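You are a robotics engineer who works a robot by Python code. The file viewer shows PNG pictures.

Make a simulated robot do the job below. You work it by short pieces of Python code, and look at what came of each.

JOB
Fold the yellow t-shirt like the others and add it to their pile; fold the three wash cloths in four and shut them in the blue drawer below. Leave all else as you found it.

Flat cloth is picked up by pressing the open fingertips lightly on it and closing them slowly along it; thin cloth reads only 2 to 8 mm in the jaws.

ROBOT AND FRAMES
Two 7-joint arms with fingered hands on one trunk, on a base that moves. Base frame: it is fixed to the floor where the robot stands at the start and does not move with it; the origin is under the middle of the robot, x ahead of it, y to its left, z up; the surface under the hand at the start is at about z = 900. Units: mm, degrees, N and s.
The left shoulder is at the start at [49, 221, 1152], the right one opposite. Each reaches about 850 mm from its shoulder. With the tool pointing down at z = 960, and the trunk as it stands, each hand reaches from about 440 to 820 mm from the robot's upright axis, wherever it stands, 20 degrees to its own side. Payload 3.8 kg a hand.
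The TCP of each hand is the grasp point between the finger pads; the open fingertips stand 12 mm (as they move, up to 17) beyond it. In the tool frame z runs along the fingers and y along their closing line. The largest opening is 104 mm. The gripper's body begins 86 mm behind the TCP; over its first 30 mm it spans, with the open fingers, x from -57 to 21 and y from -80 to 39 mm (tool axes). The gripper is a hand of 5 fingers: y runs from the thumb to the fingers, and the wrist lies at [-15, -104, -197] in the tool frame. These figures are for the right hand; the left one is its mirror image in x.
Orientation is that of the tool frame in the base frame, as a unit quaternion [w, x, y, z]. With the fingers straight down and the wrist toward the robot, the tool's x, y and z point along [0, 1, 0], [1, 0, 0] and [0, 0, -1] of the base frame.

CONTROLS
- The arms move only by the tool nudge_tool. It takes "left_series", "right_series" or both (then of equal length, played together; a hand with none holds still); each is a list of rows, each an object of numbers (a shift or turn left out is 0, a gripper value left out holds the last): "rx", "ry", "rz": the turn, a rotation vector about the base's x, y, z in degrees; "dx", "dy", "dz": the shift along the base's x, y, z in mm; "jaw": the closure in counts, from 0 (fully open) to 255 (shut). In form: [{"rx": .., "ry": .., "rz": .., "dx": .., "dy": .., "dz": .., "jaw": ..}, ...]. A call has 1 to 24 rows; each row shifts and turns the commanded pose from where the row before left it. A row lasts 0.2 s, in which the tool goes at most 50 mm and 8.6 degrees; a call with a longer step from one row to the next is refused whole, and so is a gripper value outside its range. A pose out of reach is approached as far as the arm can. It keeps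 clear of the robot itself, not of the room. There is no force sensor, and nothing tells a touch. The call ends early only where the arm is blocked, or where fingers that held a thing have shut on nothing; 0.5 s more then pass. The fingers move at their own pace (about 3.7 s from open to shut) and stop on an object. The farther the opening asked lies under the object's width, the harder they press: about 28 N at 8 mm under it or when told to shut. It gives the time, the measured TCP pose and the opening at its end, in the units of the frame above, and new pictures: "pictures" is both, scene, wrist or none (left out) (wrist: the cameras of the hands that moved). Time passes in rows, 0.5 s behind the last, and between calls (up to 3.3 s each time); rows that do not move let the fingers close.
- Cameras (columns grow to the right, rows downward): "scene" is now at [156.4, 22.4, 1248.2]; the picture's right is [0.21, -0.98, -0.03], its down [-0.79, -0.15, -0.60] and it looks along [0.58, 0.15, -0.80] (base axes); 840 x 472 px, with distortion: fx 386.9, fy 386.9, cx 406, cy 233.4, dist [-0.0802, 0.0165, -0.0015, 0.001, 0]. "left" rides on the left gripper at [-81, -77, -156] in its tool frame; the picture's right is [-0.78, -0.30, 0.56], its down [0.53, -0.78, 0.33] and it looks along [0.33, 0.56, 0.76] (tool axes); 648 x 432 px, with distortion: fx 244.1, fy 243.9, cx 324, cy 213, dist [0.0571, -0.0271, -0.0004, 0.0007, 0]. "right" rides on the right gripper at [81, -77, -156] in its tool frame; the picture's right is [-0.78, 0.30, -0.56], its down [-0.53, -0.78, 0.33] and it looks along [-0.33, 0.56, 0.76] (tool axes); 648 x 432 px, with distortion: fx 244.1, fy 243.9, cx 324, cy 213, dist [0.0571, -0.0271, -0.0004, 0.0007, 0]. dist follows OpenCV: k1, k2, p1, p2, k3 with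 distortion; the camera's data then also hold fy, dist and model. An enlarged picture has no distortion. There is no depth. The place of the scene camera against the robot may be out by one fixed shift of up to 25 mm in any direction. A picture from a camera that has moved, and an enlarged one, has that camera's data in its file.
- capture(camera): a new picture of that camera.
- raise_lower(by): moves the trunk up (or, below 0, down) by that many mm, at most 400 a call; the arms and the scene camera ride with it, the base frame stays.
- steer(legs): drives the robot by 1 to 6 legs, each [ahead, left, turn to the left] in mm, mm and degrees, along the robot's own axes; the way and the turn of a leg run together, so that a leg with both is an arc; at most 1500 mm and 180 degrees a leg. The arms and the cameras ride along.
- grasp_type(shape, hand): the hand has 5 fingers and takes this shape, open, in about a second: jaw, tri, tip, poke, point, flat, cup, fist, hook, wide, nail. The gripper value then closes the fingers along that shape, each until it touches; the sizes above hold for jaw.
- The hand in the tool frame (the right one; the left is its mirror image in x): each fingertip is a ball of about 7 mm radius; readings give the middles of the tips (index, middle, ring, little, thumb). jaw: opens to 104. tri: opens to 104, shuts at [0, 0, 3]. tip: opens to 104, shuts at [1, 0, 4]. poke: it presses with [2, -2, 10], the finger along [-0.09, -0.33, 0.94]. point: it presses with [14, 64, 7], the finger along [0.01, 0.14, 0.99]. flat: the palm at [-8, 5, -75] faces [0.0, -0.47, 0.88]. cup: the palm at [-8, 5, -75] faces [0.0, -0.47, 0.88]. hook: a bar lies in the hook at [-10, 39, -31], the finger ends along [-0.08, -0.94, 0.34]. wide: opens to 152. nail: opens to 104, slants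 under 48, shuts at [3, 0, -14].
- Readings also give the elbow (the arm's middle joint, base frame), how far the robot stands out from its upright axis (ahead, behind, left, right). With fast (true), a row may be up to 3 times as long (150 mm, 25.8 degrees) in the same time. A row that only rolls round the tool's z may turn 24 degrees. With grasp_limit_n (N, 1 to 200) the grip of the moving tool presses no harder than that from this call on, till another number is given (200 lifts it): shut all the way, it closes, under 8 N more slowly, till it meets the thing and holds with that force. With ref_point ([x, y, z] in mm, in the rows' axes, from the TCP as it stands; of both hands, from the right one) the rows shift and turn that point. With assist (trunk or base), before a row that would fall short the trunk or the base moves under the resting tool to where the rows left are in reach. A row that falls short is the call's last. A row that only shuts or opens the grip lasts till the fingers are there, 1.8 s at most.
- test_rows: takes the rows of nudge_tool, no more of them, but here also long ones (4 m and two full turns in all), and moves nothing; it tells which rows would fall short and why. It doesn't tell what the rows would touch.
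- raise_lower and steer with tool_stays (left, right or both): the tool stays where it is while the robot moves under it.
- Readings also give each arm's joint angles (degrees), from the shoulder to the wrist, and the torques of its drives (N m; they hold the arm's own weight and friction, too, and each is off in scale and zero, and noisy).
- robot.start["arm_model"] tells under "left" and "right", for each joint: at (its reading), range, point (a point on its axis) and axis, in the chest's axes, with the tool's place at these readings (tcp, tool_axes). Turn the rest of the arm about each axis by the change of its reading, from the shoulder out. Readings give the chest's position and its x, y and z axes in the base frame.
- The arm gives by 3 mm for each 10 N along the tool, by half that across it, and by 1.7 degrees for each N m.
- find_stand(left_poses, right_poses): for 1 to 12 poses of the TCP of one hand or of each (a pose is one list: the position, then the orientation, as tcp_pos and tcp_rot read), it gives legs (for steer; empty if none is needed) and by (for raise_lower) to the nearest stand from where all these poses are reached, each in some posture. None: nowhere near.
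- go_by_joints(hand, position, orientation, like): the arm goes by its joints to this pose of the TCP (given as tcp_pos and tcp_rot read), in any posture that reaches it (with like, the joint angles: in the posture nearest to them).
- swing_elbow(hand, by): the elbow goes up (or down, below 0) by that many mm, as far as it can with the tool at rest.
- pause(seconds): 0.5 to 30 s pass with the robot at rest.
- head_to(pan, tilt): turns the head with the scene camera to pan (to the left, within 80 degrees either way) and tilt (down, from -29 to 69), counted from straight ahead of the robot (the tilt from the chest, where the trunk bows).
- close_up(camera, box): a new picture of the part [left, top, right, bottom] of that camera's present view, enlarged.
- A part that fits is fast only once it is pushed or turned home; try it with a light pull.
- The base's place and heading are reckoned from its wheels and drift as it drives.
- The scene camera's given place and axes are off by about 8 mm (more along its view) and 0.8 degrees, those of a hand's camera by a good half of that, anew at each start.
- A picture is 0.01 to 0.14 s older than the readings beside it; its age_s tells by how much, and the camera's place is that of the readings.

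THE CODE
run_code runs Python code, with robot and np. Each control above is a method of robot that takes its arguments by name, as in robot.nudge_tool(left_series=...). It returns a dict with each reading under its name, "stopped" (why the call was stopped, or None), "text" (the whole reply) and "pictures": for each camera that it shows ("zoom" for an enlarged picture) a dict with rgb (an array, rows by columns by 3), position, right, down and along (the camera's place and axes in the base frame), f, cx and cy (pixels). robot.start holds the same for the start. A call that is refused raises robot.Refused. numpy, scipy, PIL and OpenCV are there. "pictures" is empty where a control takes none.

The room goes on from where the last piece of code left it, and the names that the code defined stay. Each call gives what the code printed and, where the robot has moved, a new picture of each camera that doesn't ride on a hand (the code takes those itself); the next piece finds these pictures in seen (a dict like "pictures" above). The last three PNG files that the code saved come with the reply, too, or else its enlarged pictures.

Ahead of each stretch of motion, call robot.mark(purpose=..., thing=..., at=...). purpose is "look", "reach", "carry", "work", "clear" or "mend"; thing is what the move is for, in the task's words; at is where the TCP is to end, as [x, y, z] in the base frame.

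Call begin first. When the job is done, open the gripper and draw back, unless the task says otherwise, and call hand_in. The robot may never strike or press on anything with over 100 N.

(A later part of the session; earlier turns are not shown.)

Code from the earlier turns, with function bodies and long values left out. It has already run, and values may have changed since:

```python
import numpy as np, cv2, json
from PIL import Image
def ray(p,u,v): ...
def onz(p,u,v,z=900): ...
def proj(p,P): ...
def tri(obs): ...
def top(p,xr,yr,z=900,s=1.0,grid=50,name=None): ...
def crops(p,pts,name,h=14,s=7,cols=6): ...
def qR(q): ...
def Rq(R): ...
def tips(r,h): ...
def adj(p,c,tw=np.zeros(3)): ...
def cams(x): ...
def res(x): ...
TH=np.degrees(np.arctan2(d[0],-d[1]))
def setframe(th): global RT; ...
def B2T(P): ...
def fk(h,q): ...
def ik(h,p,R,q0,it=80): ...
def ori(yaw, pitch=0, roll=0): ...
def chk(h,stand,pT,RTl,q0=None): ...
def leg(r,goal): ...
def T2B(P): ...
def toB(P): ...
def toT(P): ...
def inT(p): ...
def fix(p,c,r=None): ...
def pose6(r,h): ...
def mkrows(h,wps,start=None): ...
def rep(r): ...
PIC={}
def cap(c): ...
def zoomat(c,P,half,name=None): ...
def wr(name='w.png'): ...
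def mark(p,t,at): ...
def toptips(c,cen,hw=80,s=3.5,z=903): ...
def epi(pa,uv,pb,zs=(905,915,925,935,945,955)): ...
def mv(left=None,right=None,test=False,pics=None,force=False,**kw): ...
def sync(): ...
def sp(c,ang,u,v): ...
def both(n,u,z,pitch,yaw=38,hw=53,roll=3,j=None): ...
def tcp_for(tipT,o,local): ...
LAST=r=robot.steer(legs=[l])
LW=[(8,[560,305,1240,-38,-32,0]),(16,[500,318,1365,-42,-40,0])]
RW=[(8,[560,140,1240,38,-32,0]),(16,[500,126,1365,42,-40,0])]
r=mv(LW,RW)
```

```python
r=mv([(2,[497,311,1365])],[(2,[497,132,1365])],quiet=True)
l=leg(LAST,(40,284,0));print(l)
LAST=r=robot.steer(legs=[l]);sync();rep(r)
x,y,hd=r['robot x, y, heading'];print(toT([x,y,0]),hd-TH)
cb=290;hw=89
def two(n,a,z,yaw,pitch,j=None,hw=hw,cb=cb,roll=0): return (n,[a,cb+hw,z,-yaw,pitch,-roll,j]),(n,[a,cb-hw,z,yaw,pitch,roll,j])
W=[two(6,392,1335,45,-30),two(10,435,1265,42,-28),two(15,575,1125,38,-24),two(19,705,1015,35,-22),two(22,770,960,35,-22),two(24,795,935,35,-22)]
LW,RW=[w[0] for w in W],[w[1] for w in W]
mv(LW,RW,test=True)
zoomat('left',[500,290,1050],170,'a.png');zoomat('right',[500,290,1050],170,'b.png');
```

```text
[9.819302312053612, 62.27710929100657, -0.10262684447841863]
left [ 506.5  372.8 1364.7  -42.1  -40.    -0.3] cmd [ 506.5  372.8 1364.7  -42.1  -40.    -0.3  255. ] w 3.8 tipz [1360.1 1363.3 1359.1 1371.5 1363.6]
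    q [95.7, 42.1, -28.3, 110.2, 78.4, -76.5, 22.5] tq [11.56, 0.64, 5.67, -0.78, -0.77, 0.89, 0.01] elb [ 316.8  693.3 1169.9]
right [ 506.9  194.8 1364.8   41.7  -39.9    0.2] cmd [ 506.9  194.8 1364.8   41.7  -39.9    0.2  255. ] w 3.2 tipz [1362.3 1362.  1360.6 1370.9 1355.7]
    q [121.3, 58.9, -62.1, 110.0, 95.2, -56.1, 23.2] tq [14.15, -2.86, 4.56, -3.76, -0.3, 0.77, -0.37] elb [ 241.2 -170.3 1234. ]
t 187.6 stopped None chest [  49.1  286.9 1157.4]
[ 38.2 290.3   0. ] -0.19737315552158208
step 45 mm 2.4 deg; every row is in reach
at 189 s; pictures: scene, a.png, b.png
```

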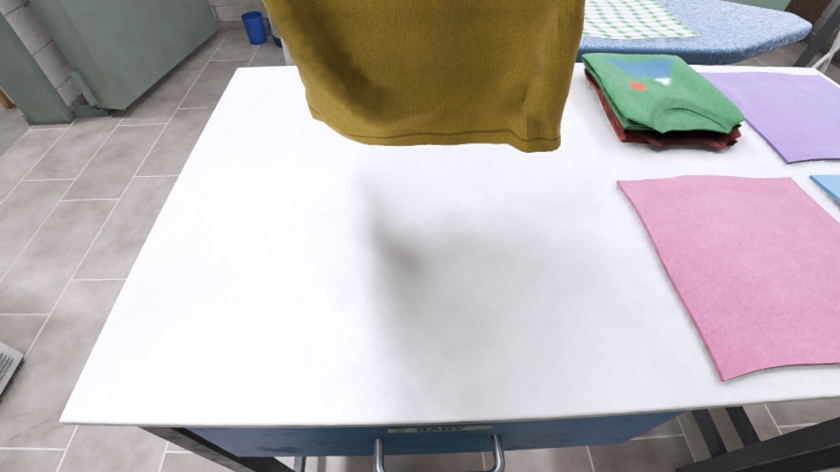

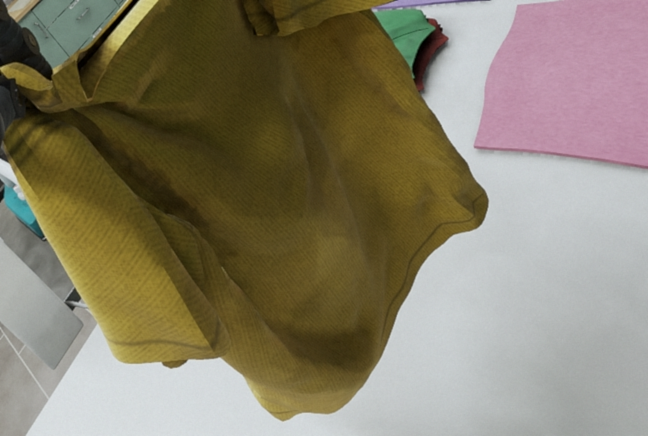

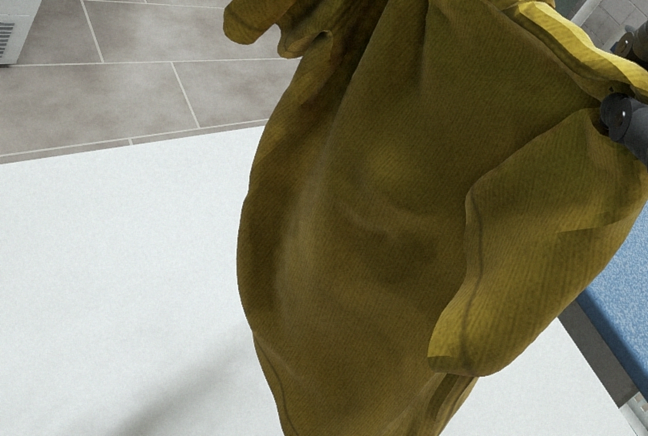

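```python
cb=286
def two(n,a,z,yaw,pitch,j=None,hw=89,roll=0): return (n,[a,cb+hw,z,-yaw,pitch,-roll,j]),(n,[a,cb-hw,z,yaw,pitch,roll,j])
W=[two(6,398,1330,45,-30),two(10,445,1262,42,-28),two(15,585,1125,38,-24),two(19,710,1015,35,-22),two(22,775,960,35,-22),two(24,798,935,35,-22)]
LW,RW=[w[0] for w in W],[w[1] for w in W]
mark('mend','yellow t-shirt',LW[-1][1])
r=mv(LW,RW);print(r['left_fingertips'],r['right_fingertips'])
wr();top(cap('scene'),(280,900),(0,600),z=908,name='t0.png',s=1.4);
```

```text
left [798.1 373.5 935.6 -35.4 -22.3  -0.3] cmd [798. 375. 935. -35. -22.   0. 255.] w 3.5 tipz [928.3 929.6 928.8 942.4 933.7]
    q [72.1, 18.9, -47.2, 52.4, 68.8, -41.9, -21.5] tq [17.72, 2.92, 5.61, 4.52, -0.27, 1.11, -0.04] elb [ 353.4  581.9 1047.8]
right [797.4 198.8 935.4  35.  -22.    0.2] cmd [798. 197. 935.  35. -22.   0. 255.] w 3.2 tipz [928.  929.  929.7 941.6 926.6]
    q [85.2, 24.9, -78.4, 52.3, 92.4, -30.1, -17.6] tq [25.4, 0.22, 4.13, 1.05, -0.04, 0.91, -0.35] elb [ 359.4  -31.3 1098. ]
t 194.9 stopped None chest [  49.5  287.2 1157.2]
[[-5.8, 8.1, 3.7], [10.4, 14.5, 4.8], [27.8, 3.9, 1.3], [42.9, 7.2, -12.2], [5.8, 5.5, -3.3]] [[8.5, 11.6, 5.2], [-11.2, 11.1, 3.8], [-27.1, 5.2, 0.6], [-41.9, 6.8, -11.6], [3.0, -1.9, 1.2]]
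at 195 s; pictures: scene, w.png, t0.png
```

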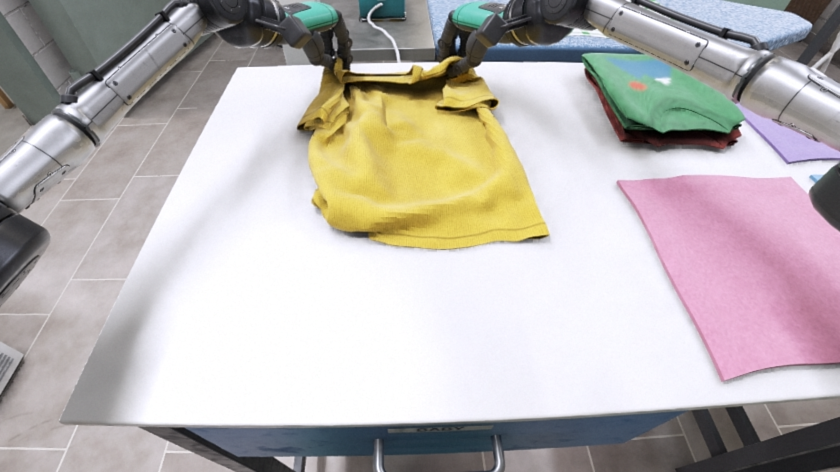

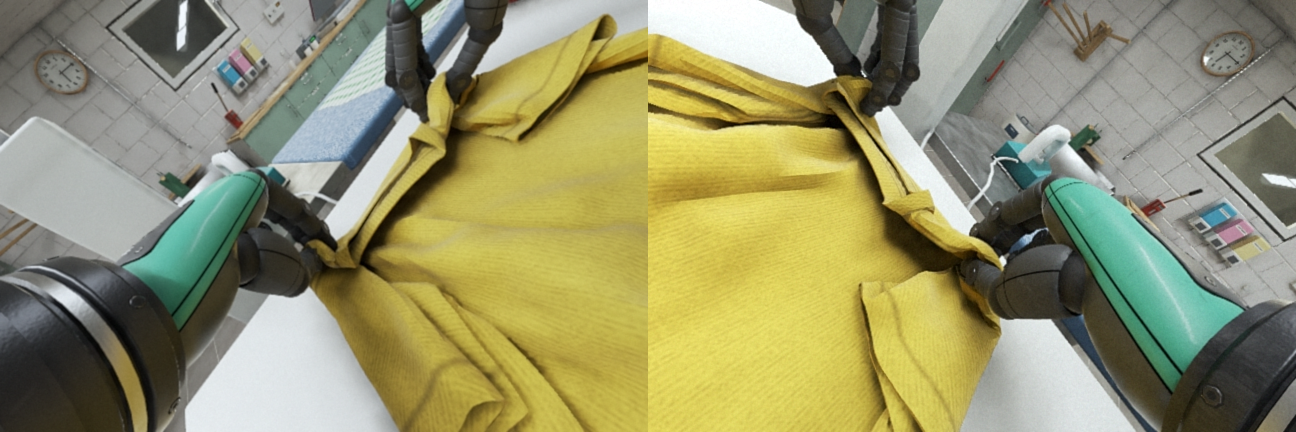

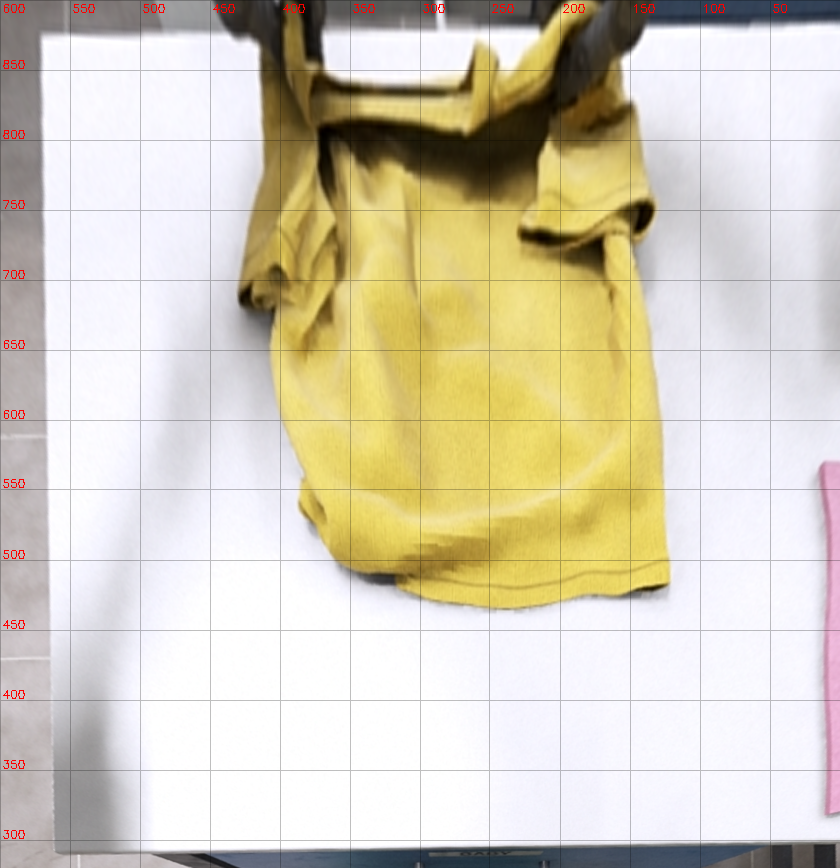

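```python
W=[two(2,808,932,33,-26,hw=87),two(5,816,933,33,-28,j=205,hw=83),two(8,826,940,33,-30,j=165,hw=78),two(11,820,985,33,-28,j=160,hw=85),two(20,640,1030,45,-8,j=150,hw=190)]
LW,RW=[w[0] for w in W],[w[1] for w in W]
r=mv(LW,RW)
wr();top(cap('scene'),(280,900),(0,600),z=908,name='t0.png',s=1.4);zoomat('scene',[700,280,915],150,'c.png');
```

```text
left [ 640.2  477.4 1030.3  -45.    -8.3   -0.2] cmd [ 640.  476. 1030.  -45.   -8.    0.  150.] w 41.3 tipz [1023.8 1023.2 1026.7 1039.4 1016. ]
    q [71.0, 48.3, -43.0, 90.8, 81.7, -71.3, -13.2] tq [14.5, 1.8, 7.95, 2.86, 0.35, 0.86, 0.06] elb [ 285.8  712.3 1078.9]
right [ 640.2   97.2 1030.4   45.1   -8.    -0. ] cmd [ 640.   96. 1030.   45.   -8.    0.  150.] w 41.9 tipz [1023.7 1023.1 1027.3 1039.5 1016.6]
    q [96.4, 56.3, -78.9, 90.4, 99.0, -56.0, -13.5] tq [20.49, -2.36, 6.4, 0.61, 0.39, 0.7, -0.24] elb [ 273.2 -161.1 1155. ]
t 200.4 stopped None chest [  49.1  287.4 1158.3]
at 200 s; pictures: scene, w.png, t0.png, c.png
```

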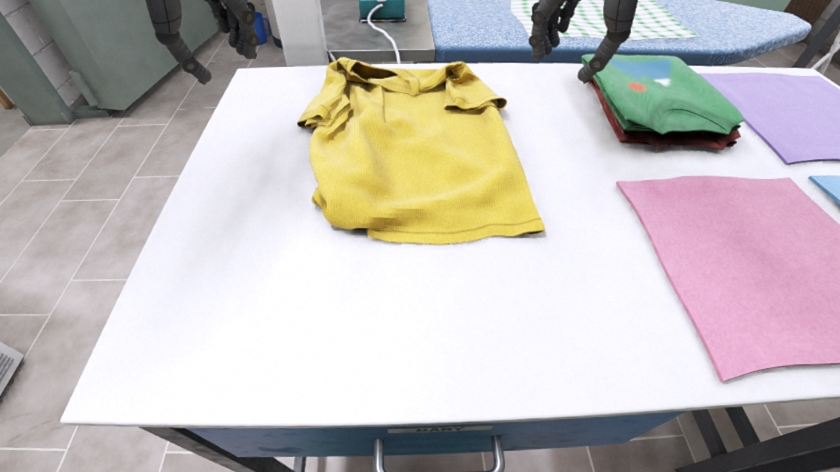

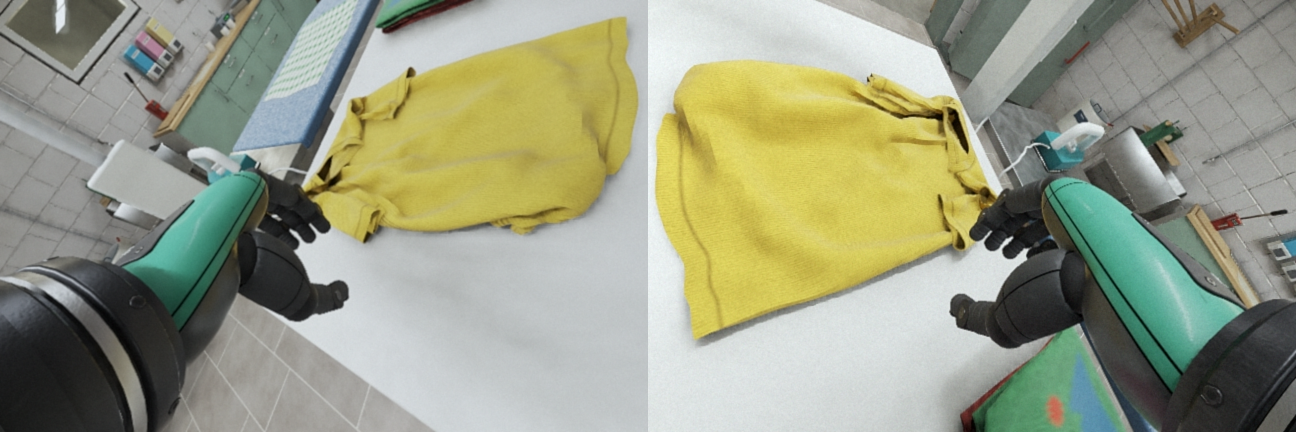

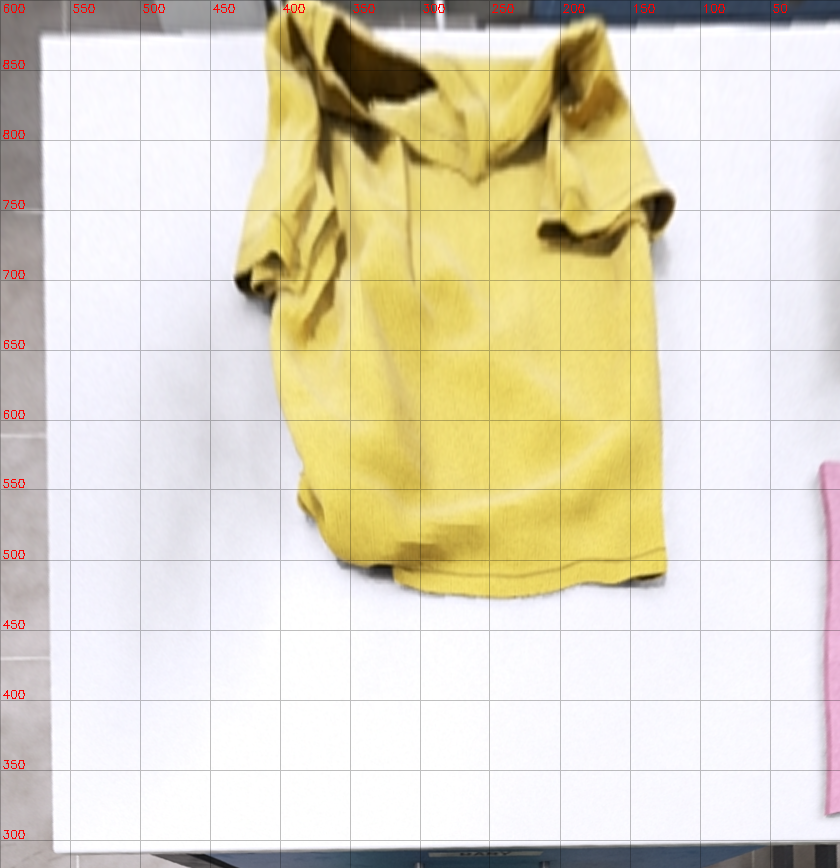

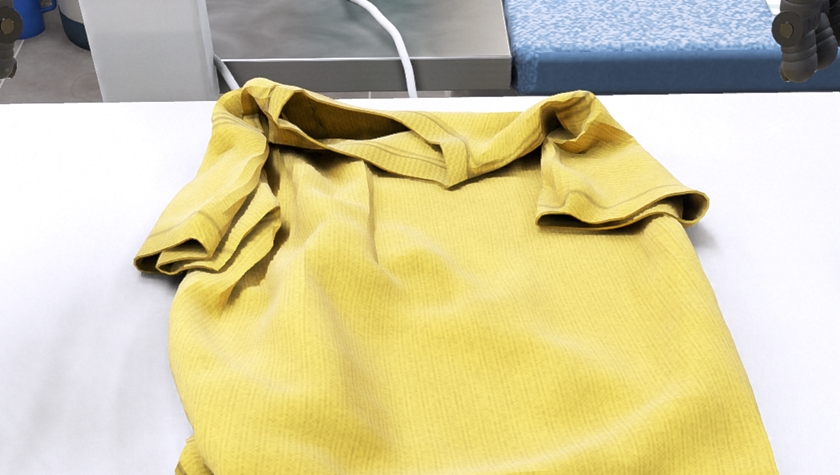

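```python
ZB=zoomat('left',[550,380,908],75,'a.png');ZC=zoomat('scene',[540,350,908],70,'b.png');ZD=zoomat('left',[740,400,915],70,'c.png')
```

```text
at 200 s; pictures: a.png, b.png, c.png
```

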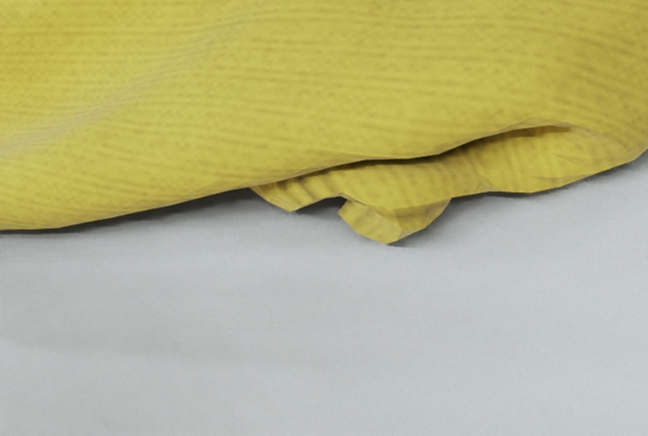

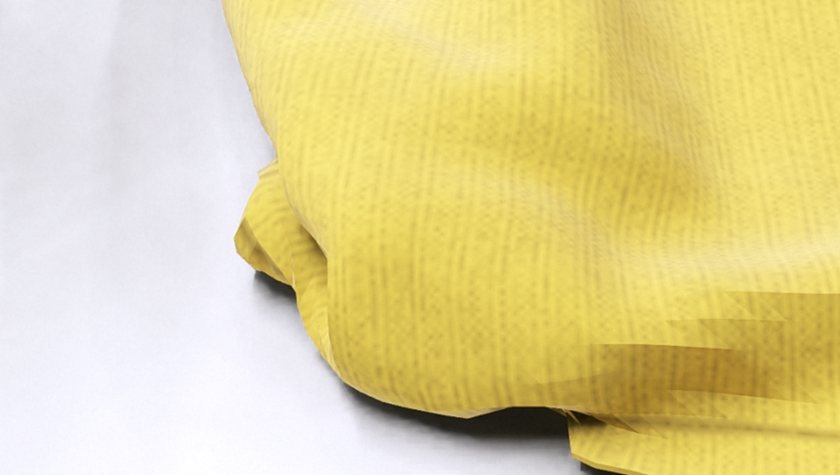

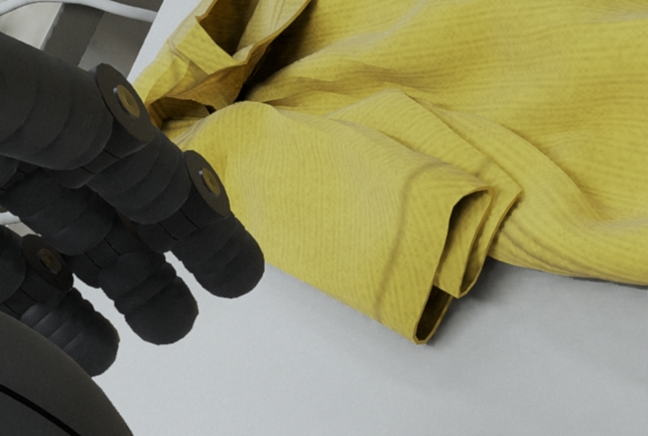

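```python
for uv in [(388,244),(292,211),(450,200),(350,165),(250,186)]: print(uv,onz(ZB,*uv,906),onz(ZB,*uv,915))
TH42=(0,-28.5,3)
o=(-90,-25,0)
mark('mend','yellow t-shirt',[546,356,925])
LW=[(9,tcp_for((548,392,965),(-82,-22,0),TH42)),(14,tcp_for((548,382,912),o,TH42))]
RW=[(9,[570,205,970,72,0,0]),(14,[568,215,913,75,0,0])]
r=mv(LW,RW)
zoomat('left',[548,380,908],85,'a.png');zoomat('scene',[540,350,908],90,'b.png');
```

```text
(388, 244) [539.3 383.2 906. ] [538.2 386.8 915. ]
(292, 211) [557.5 378.7 906. ] [555.8 382.5 915. ]
(450, 200) [530.8 371.1 906. ] [530.  375.2 915. ]
(350, 165) [549.1 365.6 906. ] [547.7 369.8 915. ]
(250, 186) [566.7 373.9 906. ] [564.8 377.8 915. ]
left [546.8 358.1 927.2 -90.  -25.   -0.3] cmd [548.  357.4 926.8 -90.  -25.    0.  150. ] w 41.3 tipz [928.8 928.  931.8 943.9 905.3]
    q [51.8, 38.9, -39.1, 89.3, 108.2, -72.0, -61.8] tq [13.69, 2.24, 6.78, 4.3, 0.89, 0.57, 0.17] elb [271.9 676.9 997. ]
right [568.5 216.1 915.2  74.8   0.1  -0. ] cmd [568. 215. 913.  75.   0.   0. 150.] w 42.1 tipz [904.4 904.9 908.  920.2 905.4]
    q [87.6, 43.6, -83.1, 92.7, 101.0, -57.6, -31.6] tq [18.54, -1.57, 5.09, 2.2, 0.41, 0.53, -0.25] elb [ 315.9 -114.1 1115. ]
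t 203.7 stopped None chest [  48.9  287.4 1157.8]
at 204 s; pictures: scene, a.png, b.png
```

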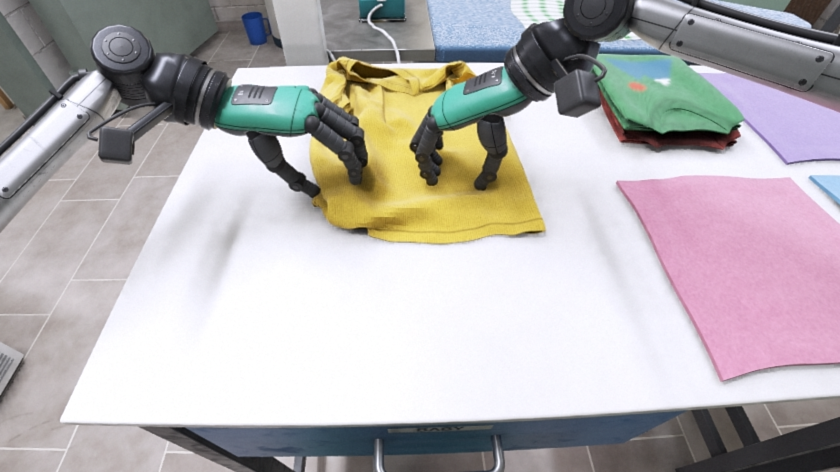

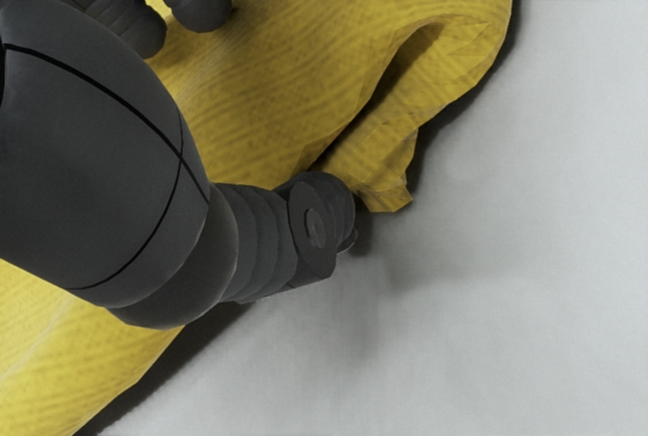

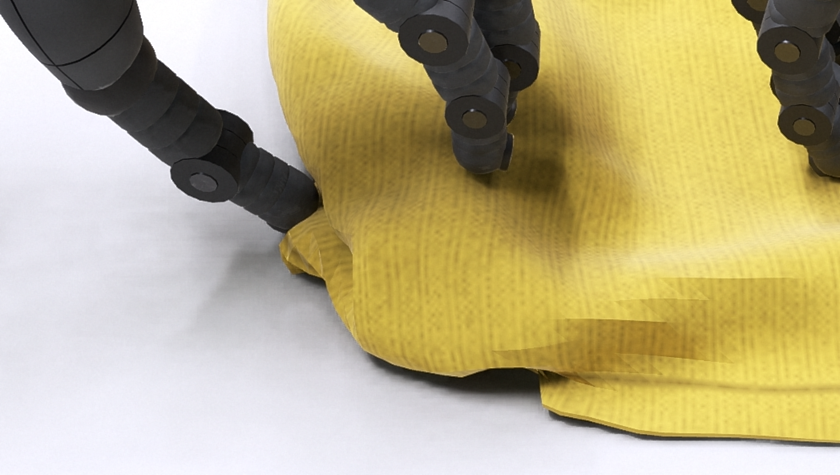

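```python
LW=[(2,tcp_for((545,382,920),o,TH42)),(4,tcp_for((542,371,919),o,TH42)),(6,tcp_for((542,370,911),o,TH42)),(7,[]),(14,tcp_for((525,435,911),o,TH42))]
r=mv(LW)
zoomat('left',[535,410,908],110,'a.png');zoomat('scene',[540,370,908],100,'b.png');
```

```text
left [524.1 411.1 926.1 -89.9 -25.1  -0.3] cmd [525.  410.4 925.8 -90.  -25.    0.  150. ] w 41.3 tipz [927.8 926.9 930.8 942.8 904.2]
    q [46.4, 47.5, -34.7, 94.0, 113.7, -73.7, -65.1] tq [12.42, 3.72, 7.24, 3.93, 0.94, 0.52, 0.13] elb [ 239.9  711.5 1003.2]
right [568.3 216.2 915.2  74.8   0.1  -0. ] cmd [568. 215. 913.  75.   0.   0. 150.] w 42.9 tipz [904.4 904.2 908.  920.2 905.3]
    q [87.7, 43.7, -83.0, 92.8, 101.1, -57.7, -31.5] tq [18.69, -1.75, 4.75, 1.64, 0.26, 0.33, -0.25] elb [ 316.1 -115.1 1115. ]
t 207.0 stopped None chest [  49.3  287.7 1157. ]
at 207 s; pictures: scene, a.png, b.png
```

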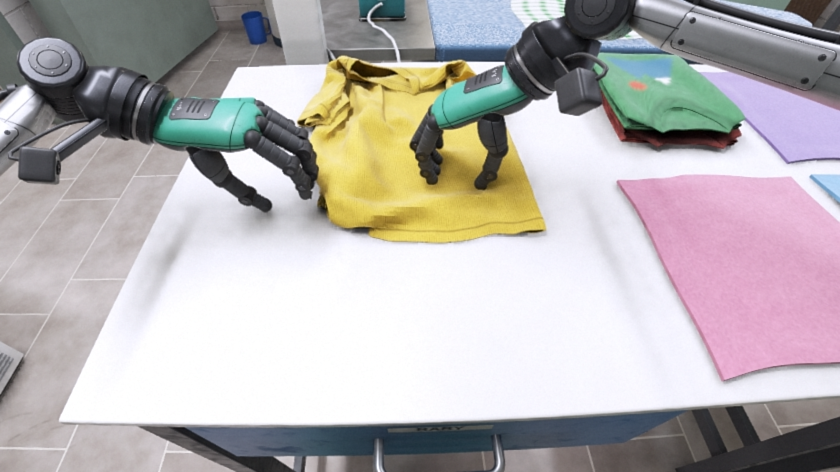

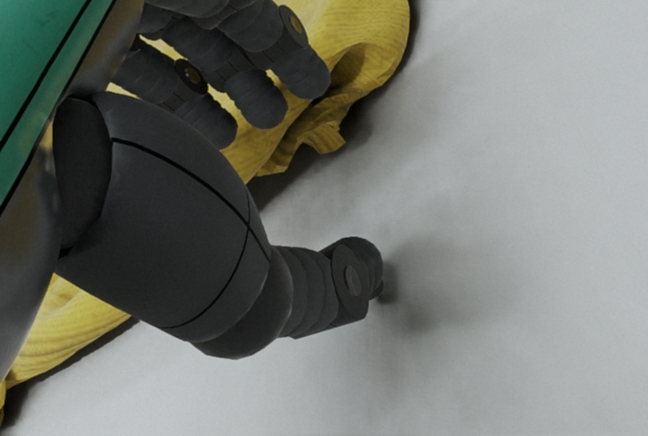

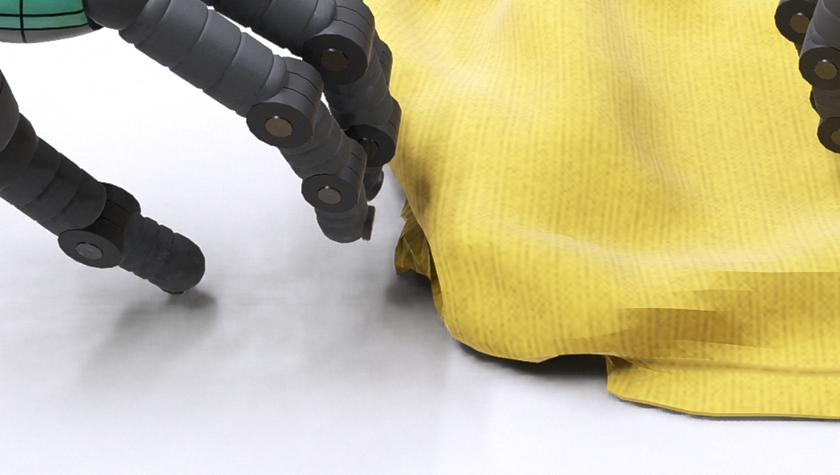

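```python
mark('mend','yellow t-shirt',[715,420,960])
LW=[(3,[530,425,955,-88,-22,0]),(12,[680,450,985,-75,-20,0,140])]
RW=[(3,[572,208,950,74,0,0]),(12,[700,110,990,70,-20,0,140])]
r=mv(LW,RW)
ZB=zoomat('left',[730,400,915],90,'a.png');ZA=zoomat('right',[750,170,920],100,'b.png');ZC=zoomat('scene',[760,280,915],125,'c.png')
```

```text
left [679.5 451.  984.9 -74.9 -20.   -0.2] cmd [680. 450. 985. -75. -20.   0. 140.] w 46.2 tipz [ 984.5  984.2  987.6 1000.   963.7]
    q [72.0, 32.0, -38.5, 57.5, 101.3, -79.2, -62.6] tq [16.42, 1.2, 6.22, 4.9, 0.92, 0.65, 0.05] elb [ 331.   647.4 1061.9]
right [700.3 111.1 991.3  70.1 -20.1  -0. ] cmd [700. 110. 990.  70. -20.   0. 140.] w 45.9 tipz [ 991.1  991.3  995.2 1006.8  971. ]
    q [85.9, 37.8, -67.5, 53.0, 123.7, -67.3, -65.7] tq [23.42, -0.99, 4.24, 3.31, 0.8, 0.43, -0.22] elb [ 331.7  -91.8 1113.9]
t 209.8 stopped None chest [  49.   287.4 1158.4]
at 210 s; pictures: scene, a.png, b.png, c.png
```

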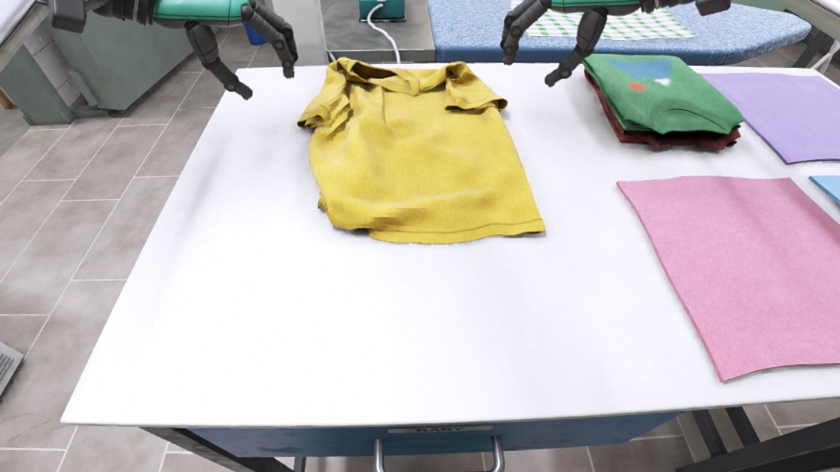

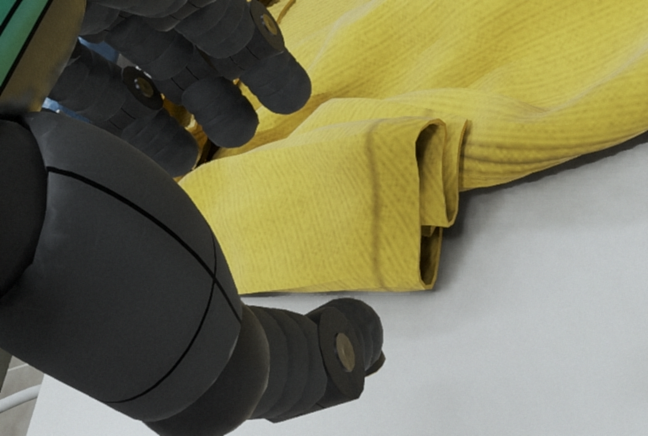

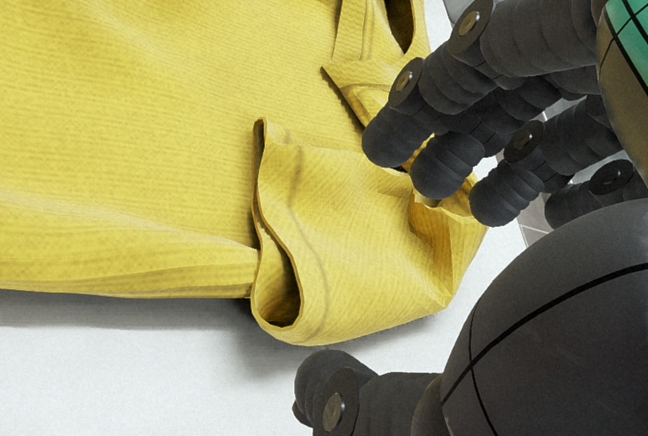

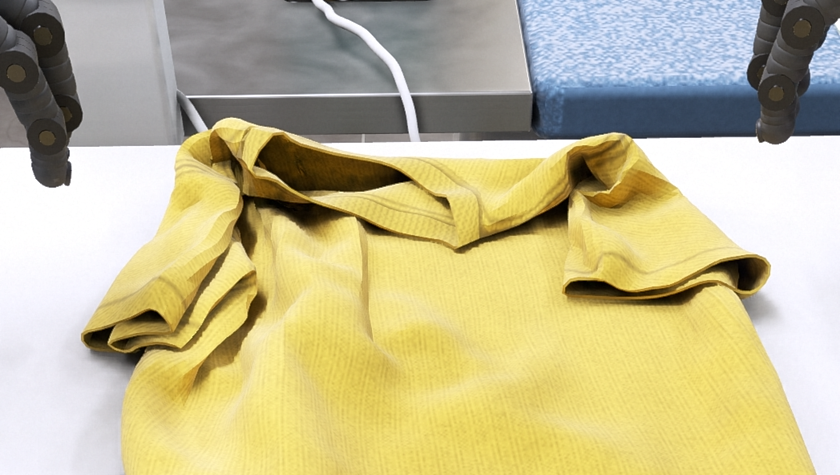

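```python
print('L C1',tri([(ZB,428,290),(ZC,82,341)]),'L crest',tri([(ZB,432,120),(ZC,165,277)]),'L pleat',tri([(ZB,447,226),(ZC,110,345)]))
print('R C1',tri([(ZA,288,343),(ZC,770,268)]),'R C2',tri([(ZA,261,118),(ZC,564,288)]),'collar tip',tri([(ZA,321,68),(ZC,458,249)]),'R top',tri([(ZA,305,295),(ZC,748,254)]))
Image.fromarray(np.hstack([top(PIC['left'],(650,830),(320,500),z=915,s=3.2,grid=20),top(PIC['right'],(650,830),(60,240),z=920,s=3.2,grid=20)])).save('a.png')
```

```text
L C1 (array([693.5, 431. , 909. ]), [0.2, 0.2]) L crest (array([680. , 390. , 940.5]), [7.3, 7.3]) L pleat (array([683.3, 415.8, 914.4]), [0.4, 0.4])
R C1 (array([728.2, 122.8, 920.1]), [0.9, 0.9]) R C2 (array([732.2, 216.1, 910.6]), [1.2, 1.2]) collar tip (array([774.1, 263.6, 905.5]), [0.5, 0.5]) R top (array([729.7, 134.5, 927.6]), [0.4, 0.4])
at 210 s; pictures: a.png
```

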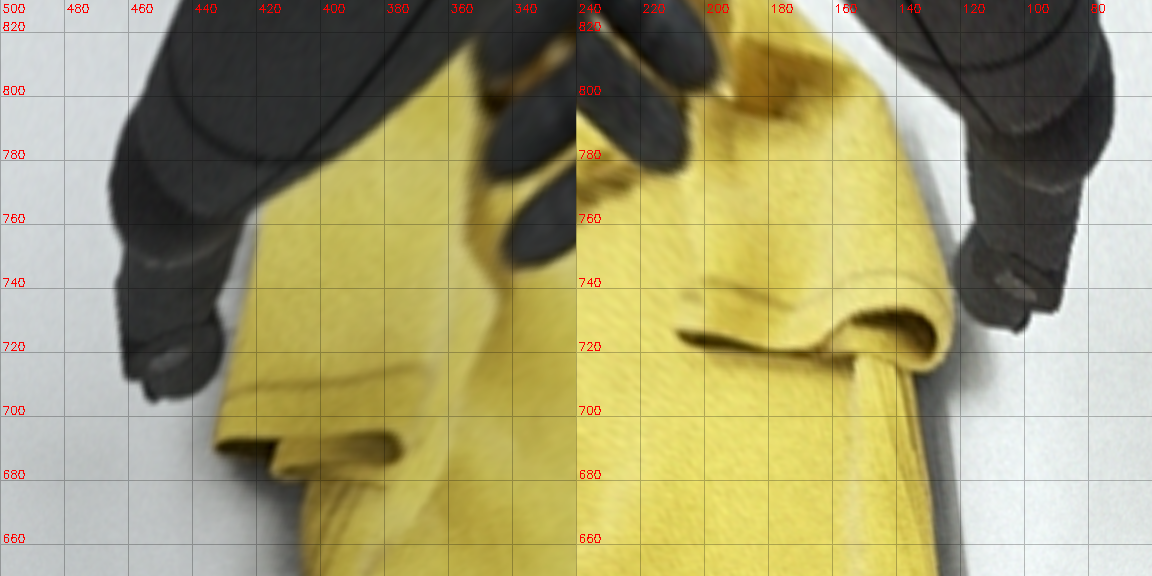

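```python
def thumb_local(j): return (0,-(104*(1-j/255)+14)/2,3)
oL=(-88,-20,8);oR=(80,-16,-8)
mark('mend','yellow t-shirt',[712,420,918])
LW=[(5,tcp_for((712,442,940),oL,thumb_local(162))+[162]),(9,tcp_for((712,440,909),oL,thumb_local(162)))]
RW=[(5,tcp_for((743,108,940),oR,thumb_local(155))+[155]),(9,tcp_for((743,112,909.5),oR,thumb_local(155)))]
r=mv(LW,RW)
zoomat('left',[712,415,915],80,'a.png');zoomat('right',[743,140,918],80,'b.png');zoomat('scene',[740,280,915],135,'c.png');
```

```text
step 18 mm 3.8 deg; right hand would fall short: row 5 (row 5: the arm is stretched; short by 6.0 mm and 1.0 degrees; the last pose is in reach with the trunk moved by -150.0 mm; with assist the robot looks for a place from which the rows are in reach)
Traceback (most recent call last):
  File "code72", line 7, in <module>
    r=mv(LW,RW)
  File "code40", line 14, in mv
    if not ok and not force: raise RuntimeError('not run: rows fall short')
                             ^^^^^^^^^^^^^^^^^^^^^^^^^^^^^^^^^^^^^^^^^^^^^^
RuntimeError: not run: rows fall short
at 210 s; pictures: scene
```

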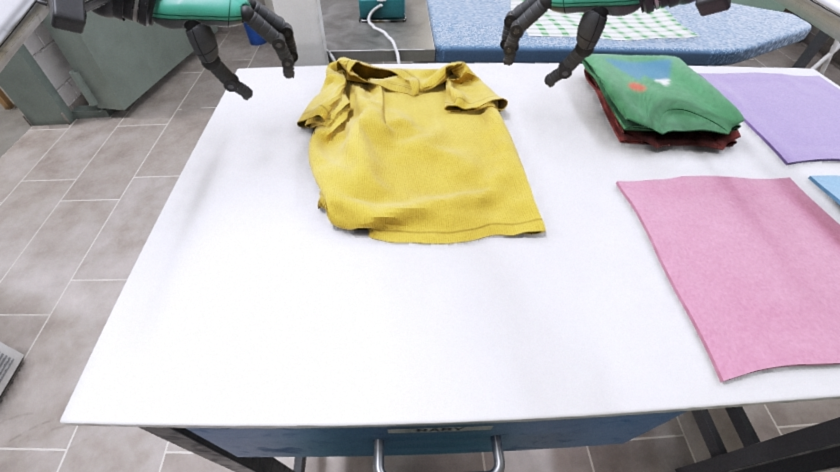

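```python
oR=(66,-16,-8)
RW=[(5,tcp_for((737,108,940),oR,thumb_local(155))+[155]),(9,tcp_for((737,112,909.5),oR,thumb_local(155)))]
r=mv(LW,RW)
zoomat('left',[712,415,915],80,'a.png');zoomat('right',[743,140,918],80,'b.png');zoomat('scene',[740,280,915],135,'c.png');
```

```text
left [711.6 417.5 922.2 -87.9 -20.    7.8] cmd [712.4 416.6 920.7 -88.  -20.    8.  162. ] w 35.9 tipz [920.  921.7 927.1 941.7 903.6]
    q [78.2, 17.2, -39.7, 29.1, 99.3, -81.4, -90.2] tq [16.54, 0.36, 2.77, 4.86, 0.57, 0.12, 0.13] elb [ 365.2  575.9 1079.1]
right [746.8 136.4 921.7  66.  -16.   -8. ] cmd [747.  135.5 919.9  66.  -16.   -8.  155. ] w 40.8 tipz [917.2 919.8 926.4 939.9 903.9]
    q [83.4, 30.1, -72.2, 46.9, 117.1, -53.4, -68.0] tq [23.07, -1.78, 3.8, 2.91, 0.64, 0.27, -0.29] elb [ 347.9  -56.4 1095.9]
t 212.9 stopped None chest [  48.4  287.4 1158.3]
at 213 s; pictures: scene, a.png, b.png, c.png
```

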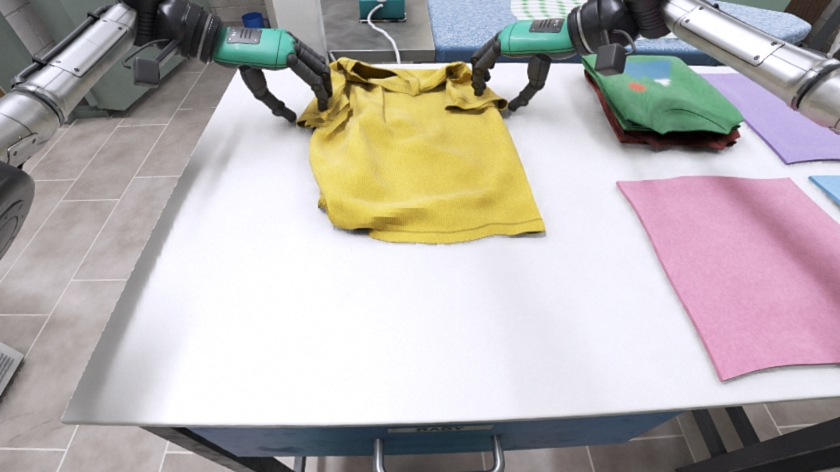

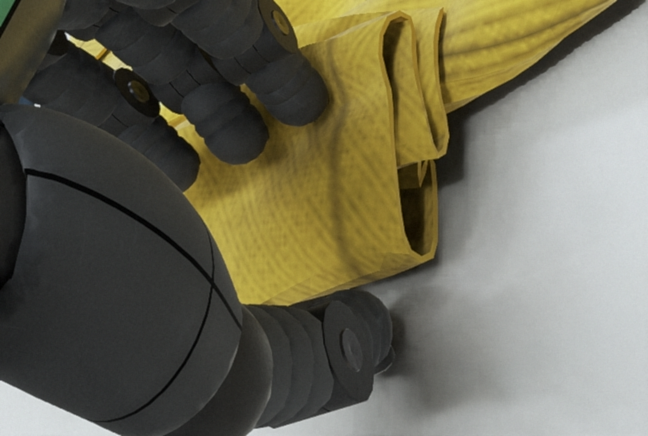

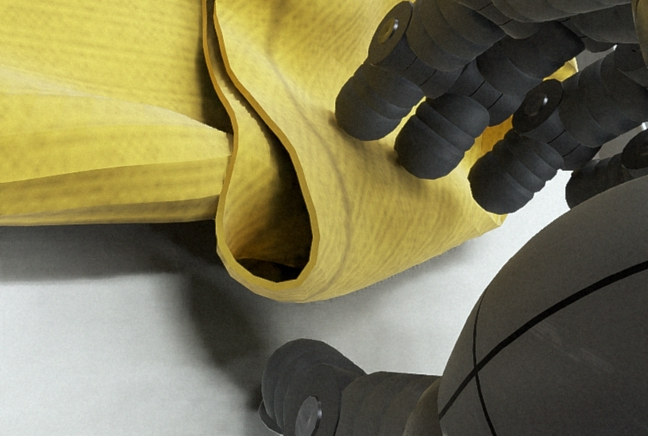

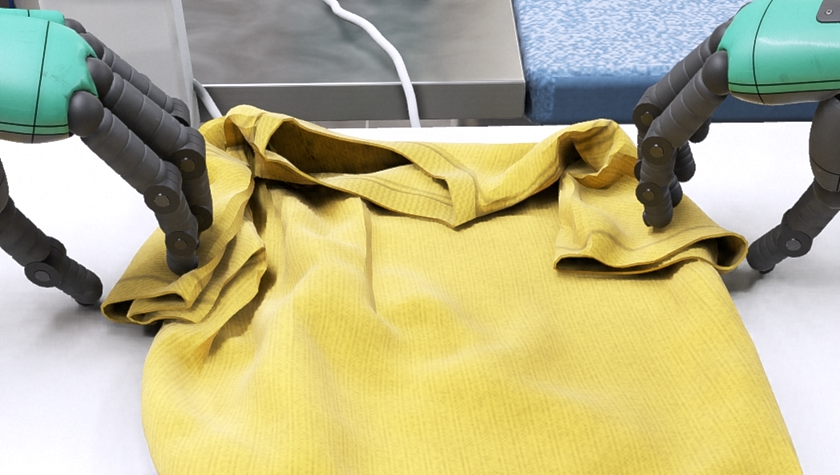

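```python
LW=[(5,[712,418,915.5,-88,-17,8,222]),(6,[712,418,914.5,-88,-17,8,255]),(9,[])]
RW=[(2,[746,135,917,66,-11,-8,180]),(5,[746,137,915,66,-11,-8,222]),(6,[746,137,914.5,66,-11,-8,255]),(9,[])]
r=mv(LW,RW);print(r['left_fingertips'],r['right_fingertips'])
zoomat('left',[712,418,915],80,'a.png');zoomat('right',[746,137,915],80,'b.png')
LW=[(3,[708,425,945,-86,-18,6]),(9,[680,480,990,-75,-22,3])]
RW=[(3,[738,130,945,66,-14,-6]),(9,[680,90,990,72,-22,-3])]
r=mv(LW,RW);print(r['left_fingertips'],r['right_fingertips']);wr()
```

```text
left [712.  418.5 913.9 -88.  -16.9   7.9] cmd [712.  418.  914.5 -88.  -17.    8.  255. ] w 7.3 tipz [906.6 909.8 911.7 926.6 910.1]
    q [78.2, 17.1, -41.1, 29.9, 97.3, -80.9, -89.3] tq [17.41, 0.71, 3.69, 5.53, 0.93, 0.25, 0.12] elb [ 364.7  574.7 1079. ]
right [746.  138.5 915.8  66.  -11.4  -8.1] cmd [746.  137.  914.5  66.  -11.   -8.  255. ] w 7.3 tipz [907.3 909.9 913.3 926.9 912.1]
    q [85.4, 28.2, -74.9, 45.5, 113.7, -54.9, -65.0] tq [24.95, -1.46, 4.24, 2.56, 0.59, 0.49, -0.28] elb [ 354.   -47.4 1103. ]
t 215.2 stopped None chest [  48.9  287.5 1158.3]
[[-8.3, 14.5, 3.6], [11.2, 9.0, 1.3], [28.1, 6.3, 0.8], [43.2, 9.3, -12.0], [-3.1, 3.1, -2.9]] [[1.4, 15.4, 4.5], [-10.3, 7.0, 1.8], [-28.2, 5.9, 0.6], [-42.3, 7.3, -11.1], [2.2, 4.2, -2.9]]
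left [680.  480.2 988.9 -75.1 -22.1   2.9] cmd [680. 480. 990. -75. -22.   3. 255.] w 3.0 tipz [982.3 982.1 983.9 997.4 985.1]
    q [70.5, 36.0, -37.3, 59.2, 104.3, -78.1, -66.2] tq [16.47, 2.67, 6.43, 4.45, 0.9, 0.51, 0.04] elb [ 319.6  664.4 1060. ]
right [680.6  91.5 991.   71.9 -22.   -3. ] cmd [680.  90. 990.  72. -22.  -3. 255.] w 6.8 tipz [984.2 986.  987.  999.2 988.2]
    q [83.3, 45.6, -67.0, 62.7, 126.5, -64.4, -67.9] tq [22.68, -0.64, 4.92, 1.73, 0.71, 0.36, -0.3] elb [ 306.9 -124.2 1107. ]
t 218.6 stopped None chest [  49.7  287.6 1157.2]
[[-6.1, 13.9, 4.9], [12.5, 4.7, 2.3], [27.4, 3.6, 0.7], [43.2, 6.7, -11.8], [-3.1, 4.1, -2.0]] [[1.8, 15.1, 5.8], [-11.3, 7.3, 1.4], [-28.2, 5.9, 0.6], [-43.1, 7.0, -11.3], [2.2, 4.2, -2.9]]
at 219 s; pictures: scene, a.png, b.png, w.png
```

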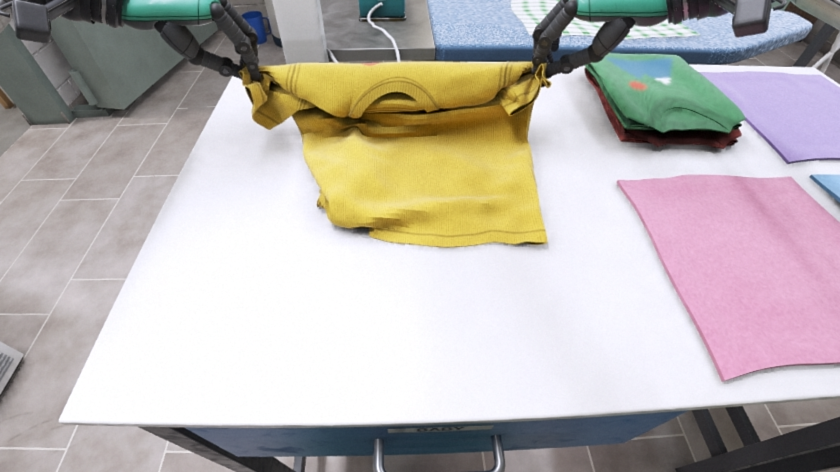

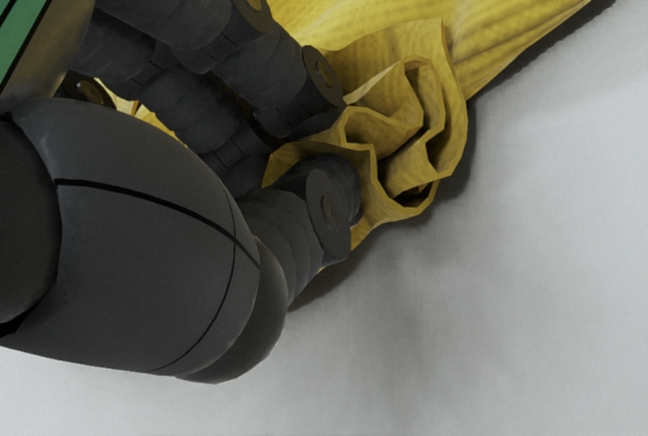

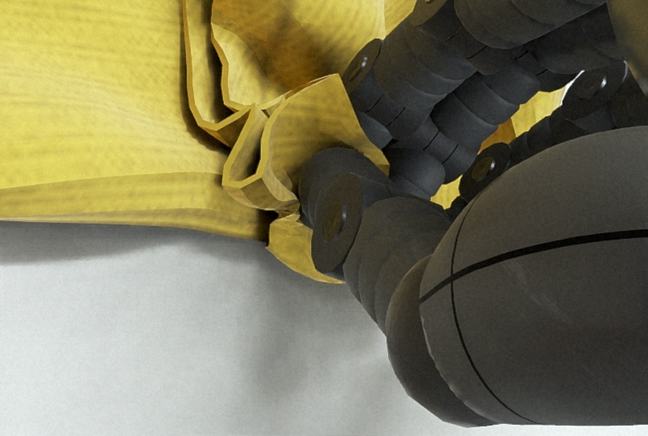

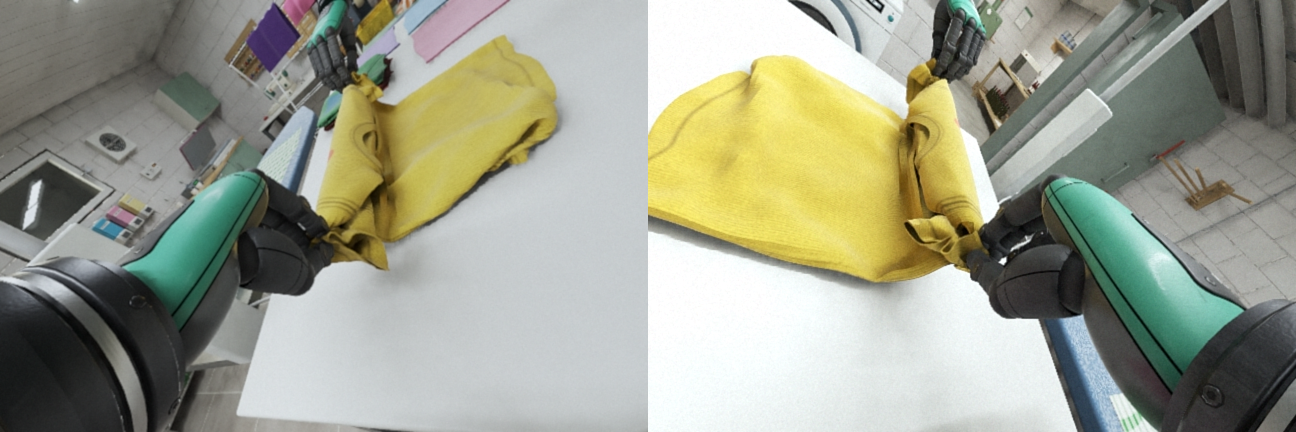

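```python
mark('mend','yellow t-shirt',[440,485,1270])
LW=[(7,[600,483,1120,-68,-26,0]),(16,[440,485,1275,-62,-32,0])]
RW=[(7,[600,88,1120,68,-26,0]),(16,[440,87,1275,62,-32,0])]
r=mv(LW,RW);print(r['left_fingertips'],r['right_fingertips']);wr()
```

```text
left [ 440.1  484.4 1274.5  -61.7  -32.    -0.3] cmd [ 440.  485. 1275.  -62.  -32.    0.  255.] w 2.7 tipz [1270.6 1268.7 1268.7 1280.1 1271.4]
    q [70.6, 71.5, -13.4, 113.3, 123.6, -72.4, -12.5] tq [7.44, 3.68, 5.97, -1.27, 0.14, 1.11, 0.11] elb [ 191.5  782.6 1133.1]
right [ 440.2   88.1 1276.1   61.9  -31.9    0. ] cmd [ 440.   87. 1275.   62.  -32.    0.  255.] w 3.5 tipz [1272.4 1269.5 1271.2 1282.3 1272.6]
    q [99.5, 82.0, -48.4, 112.7, 135.2, -64.2, -20.5] tq [9.88, -2.16, 4.01, -2.43, 0.44, 0.87, -0.31] elb [ 148.8 -219.8 1174. ]
t 223.1 stopped None chest [  49.4  287.5 1157.6]
[[-4.9, 14.6, 5.5], [12.1, 5.8, 2.1], [27.4, 3.6, 0.7], [41.7, 5.2, -11.8], [-3.1, 4.1, -2.0]] [[3.6, 14.9, 5.4], [-10.6, 4.5, 2.3], [-28.8, 3.8, -0.1], [-42.8, 5.6, -12.1], [4.9, 3.5, -1.9]]
at 224 s; pictures: scene, w.png
```

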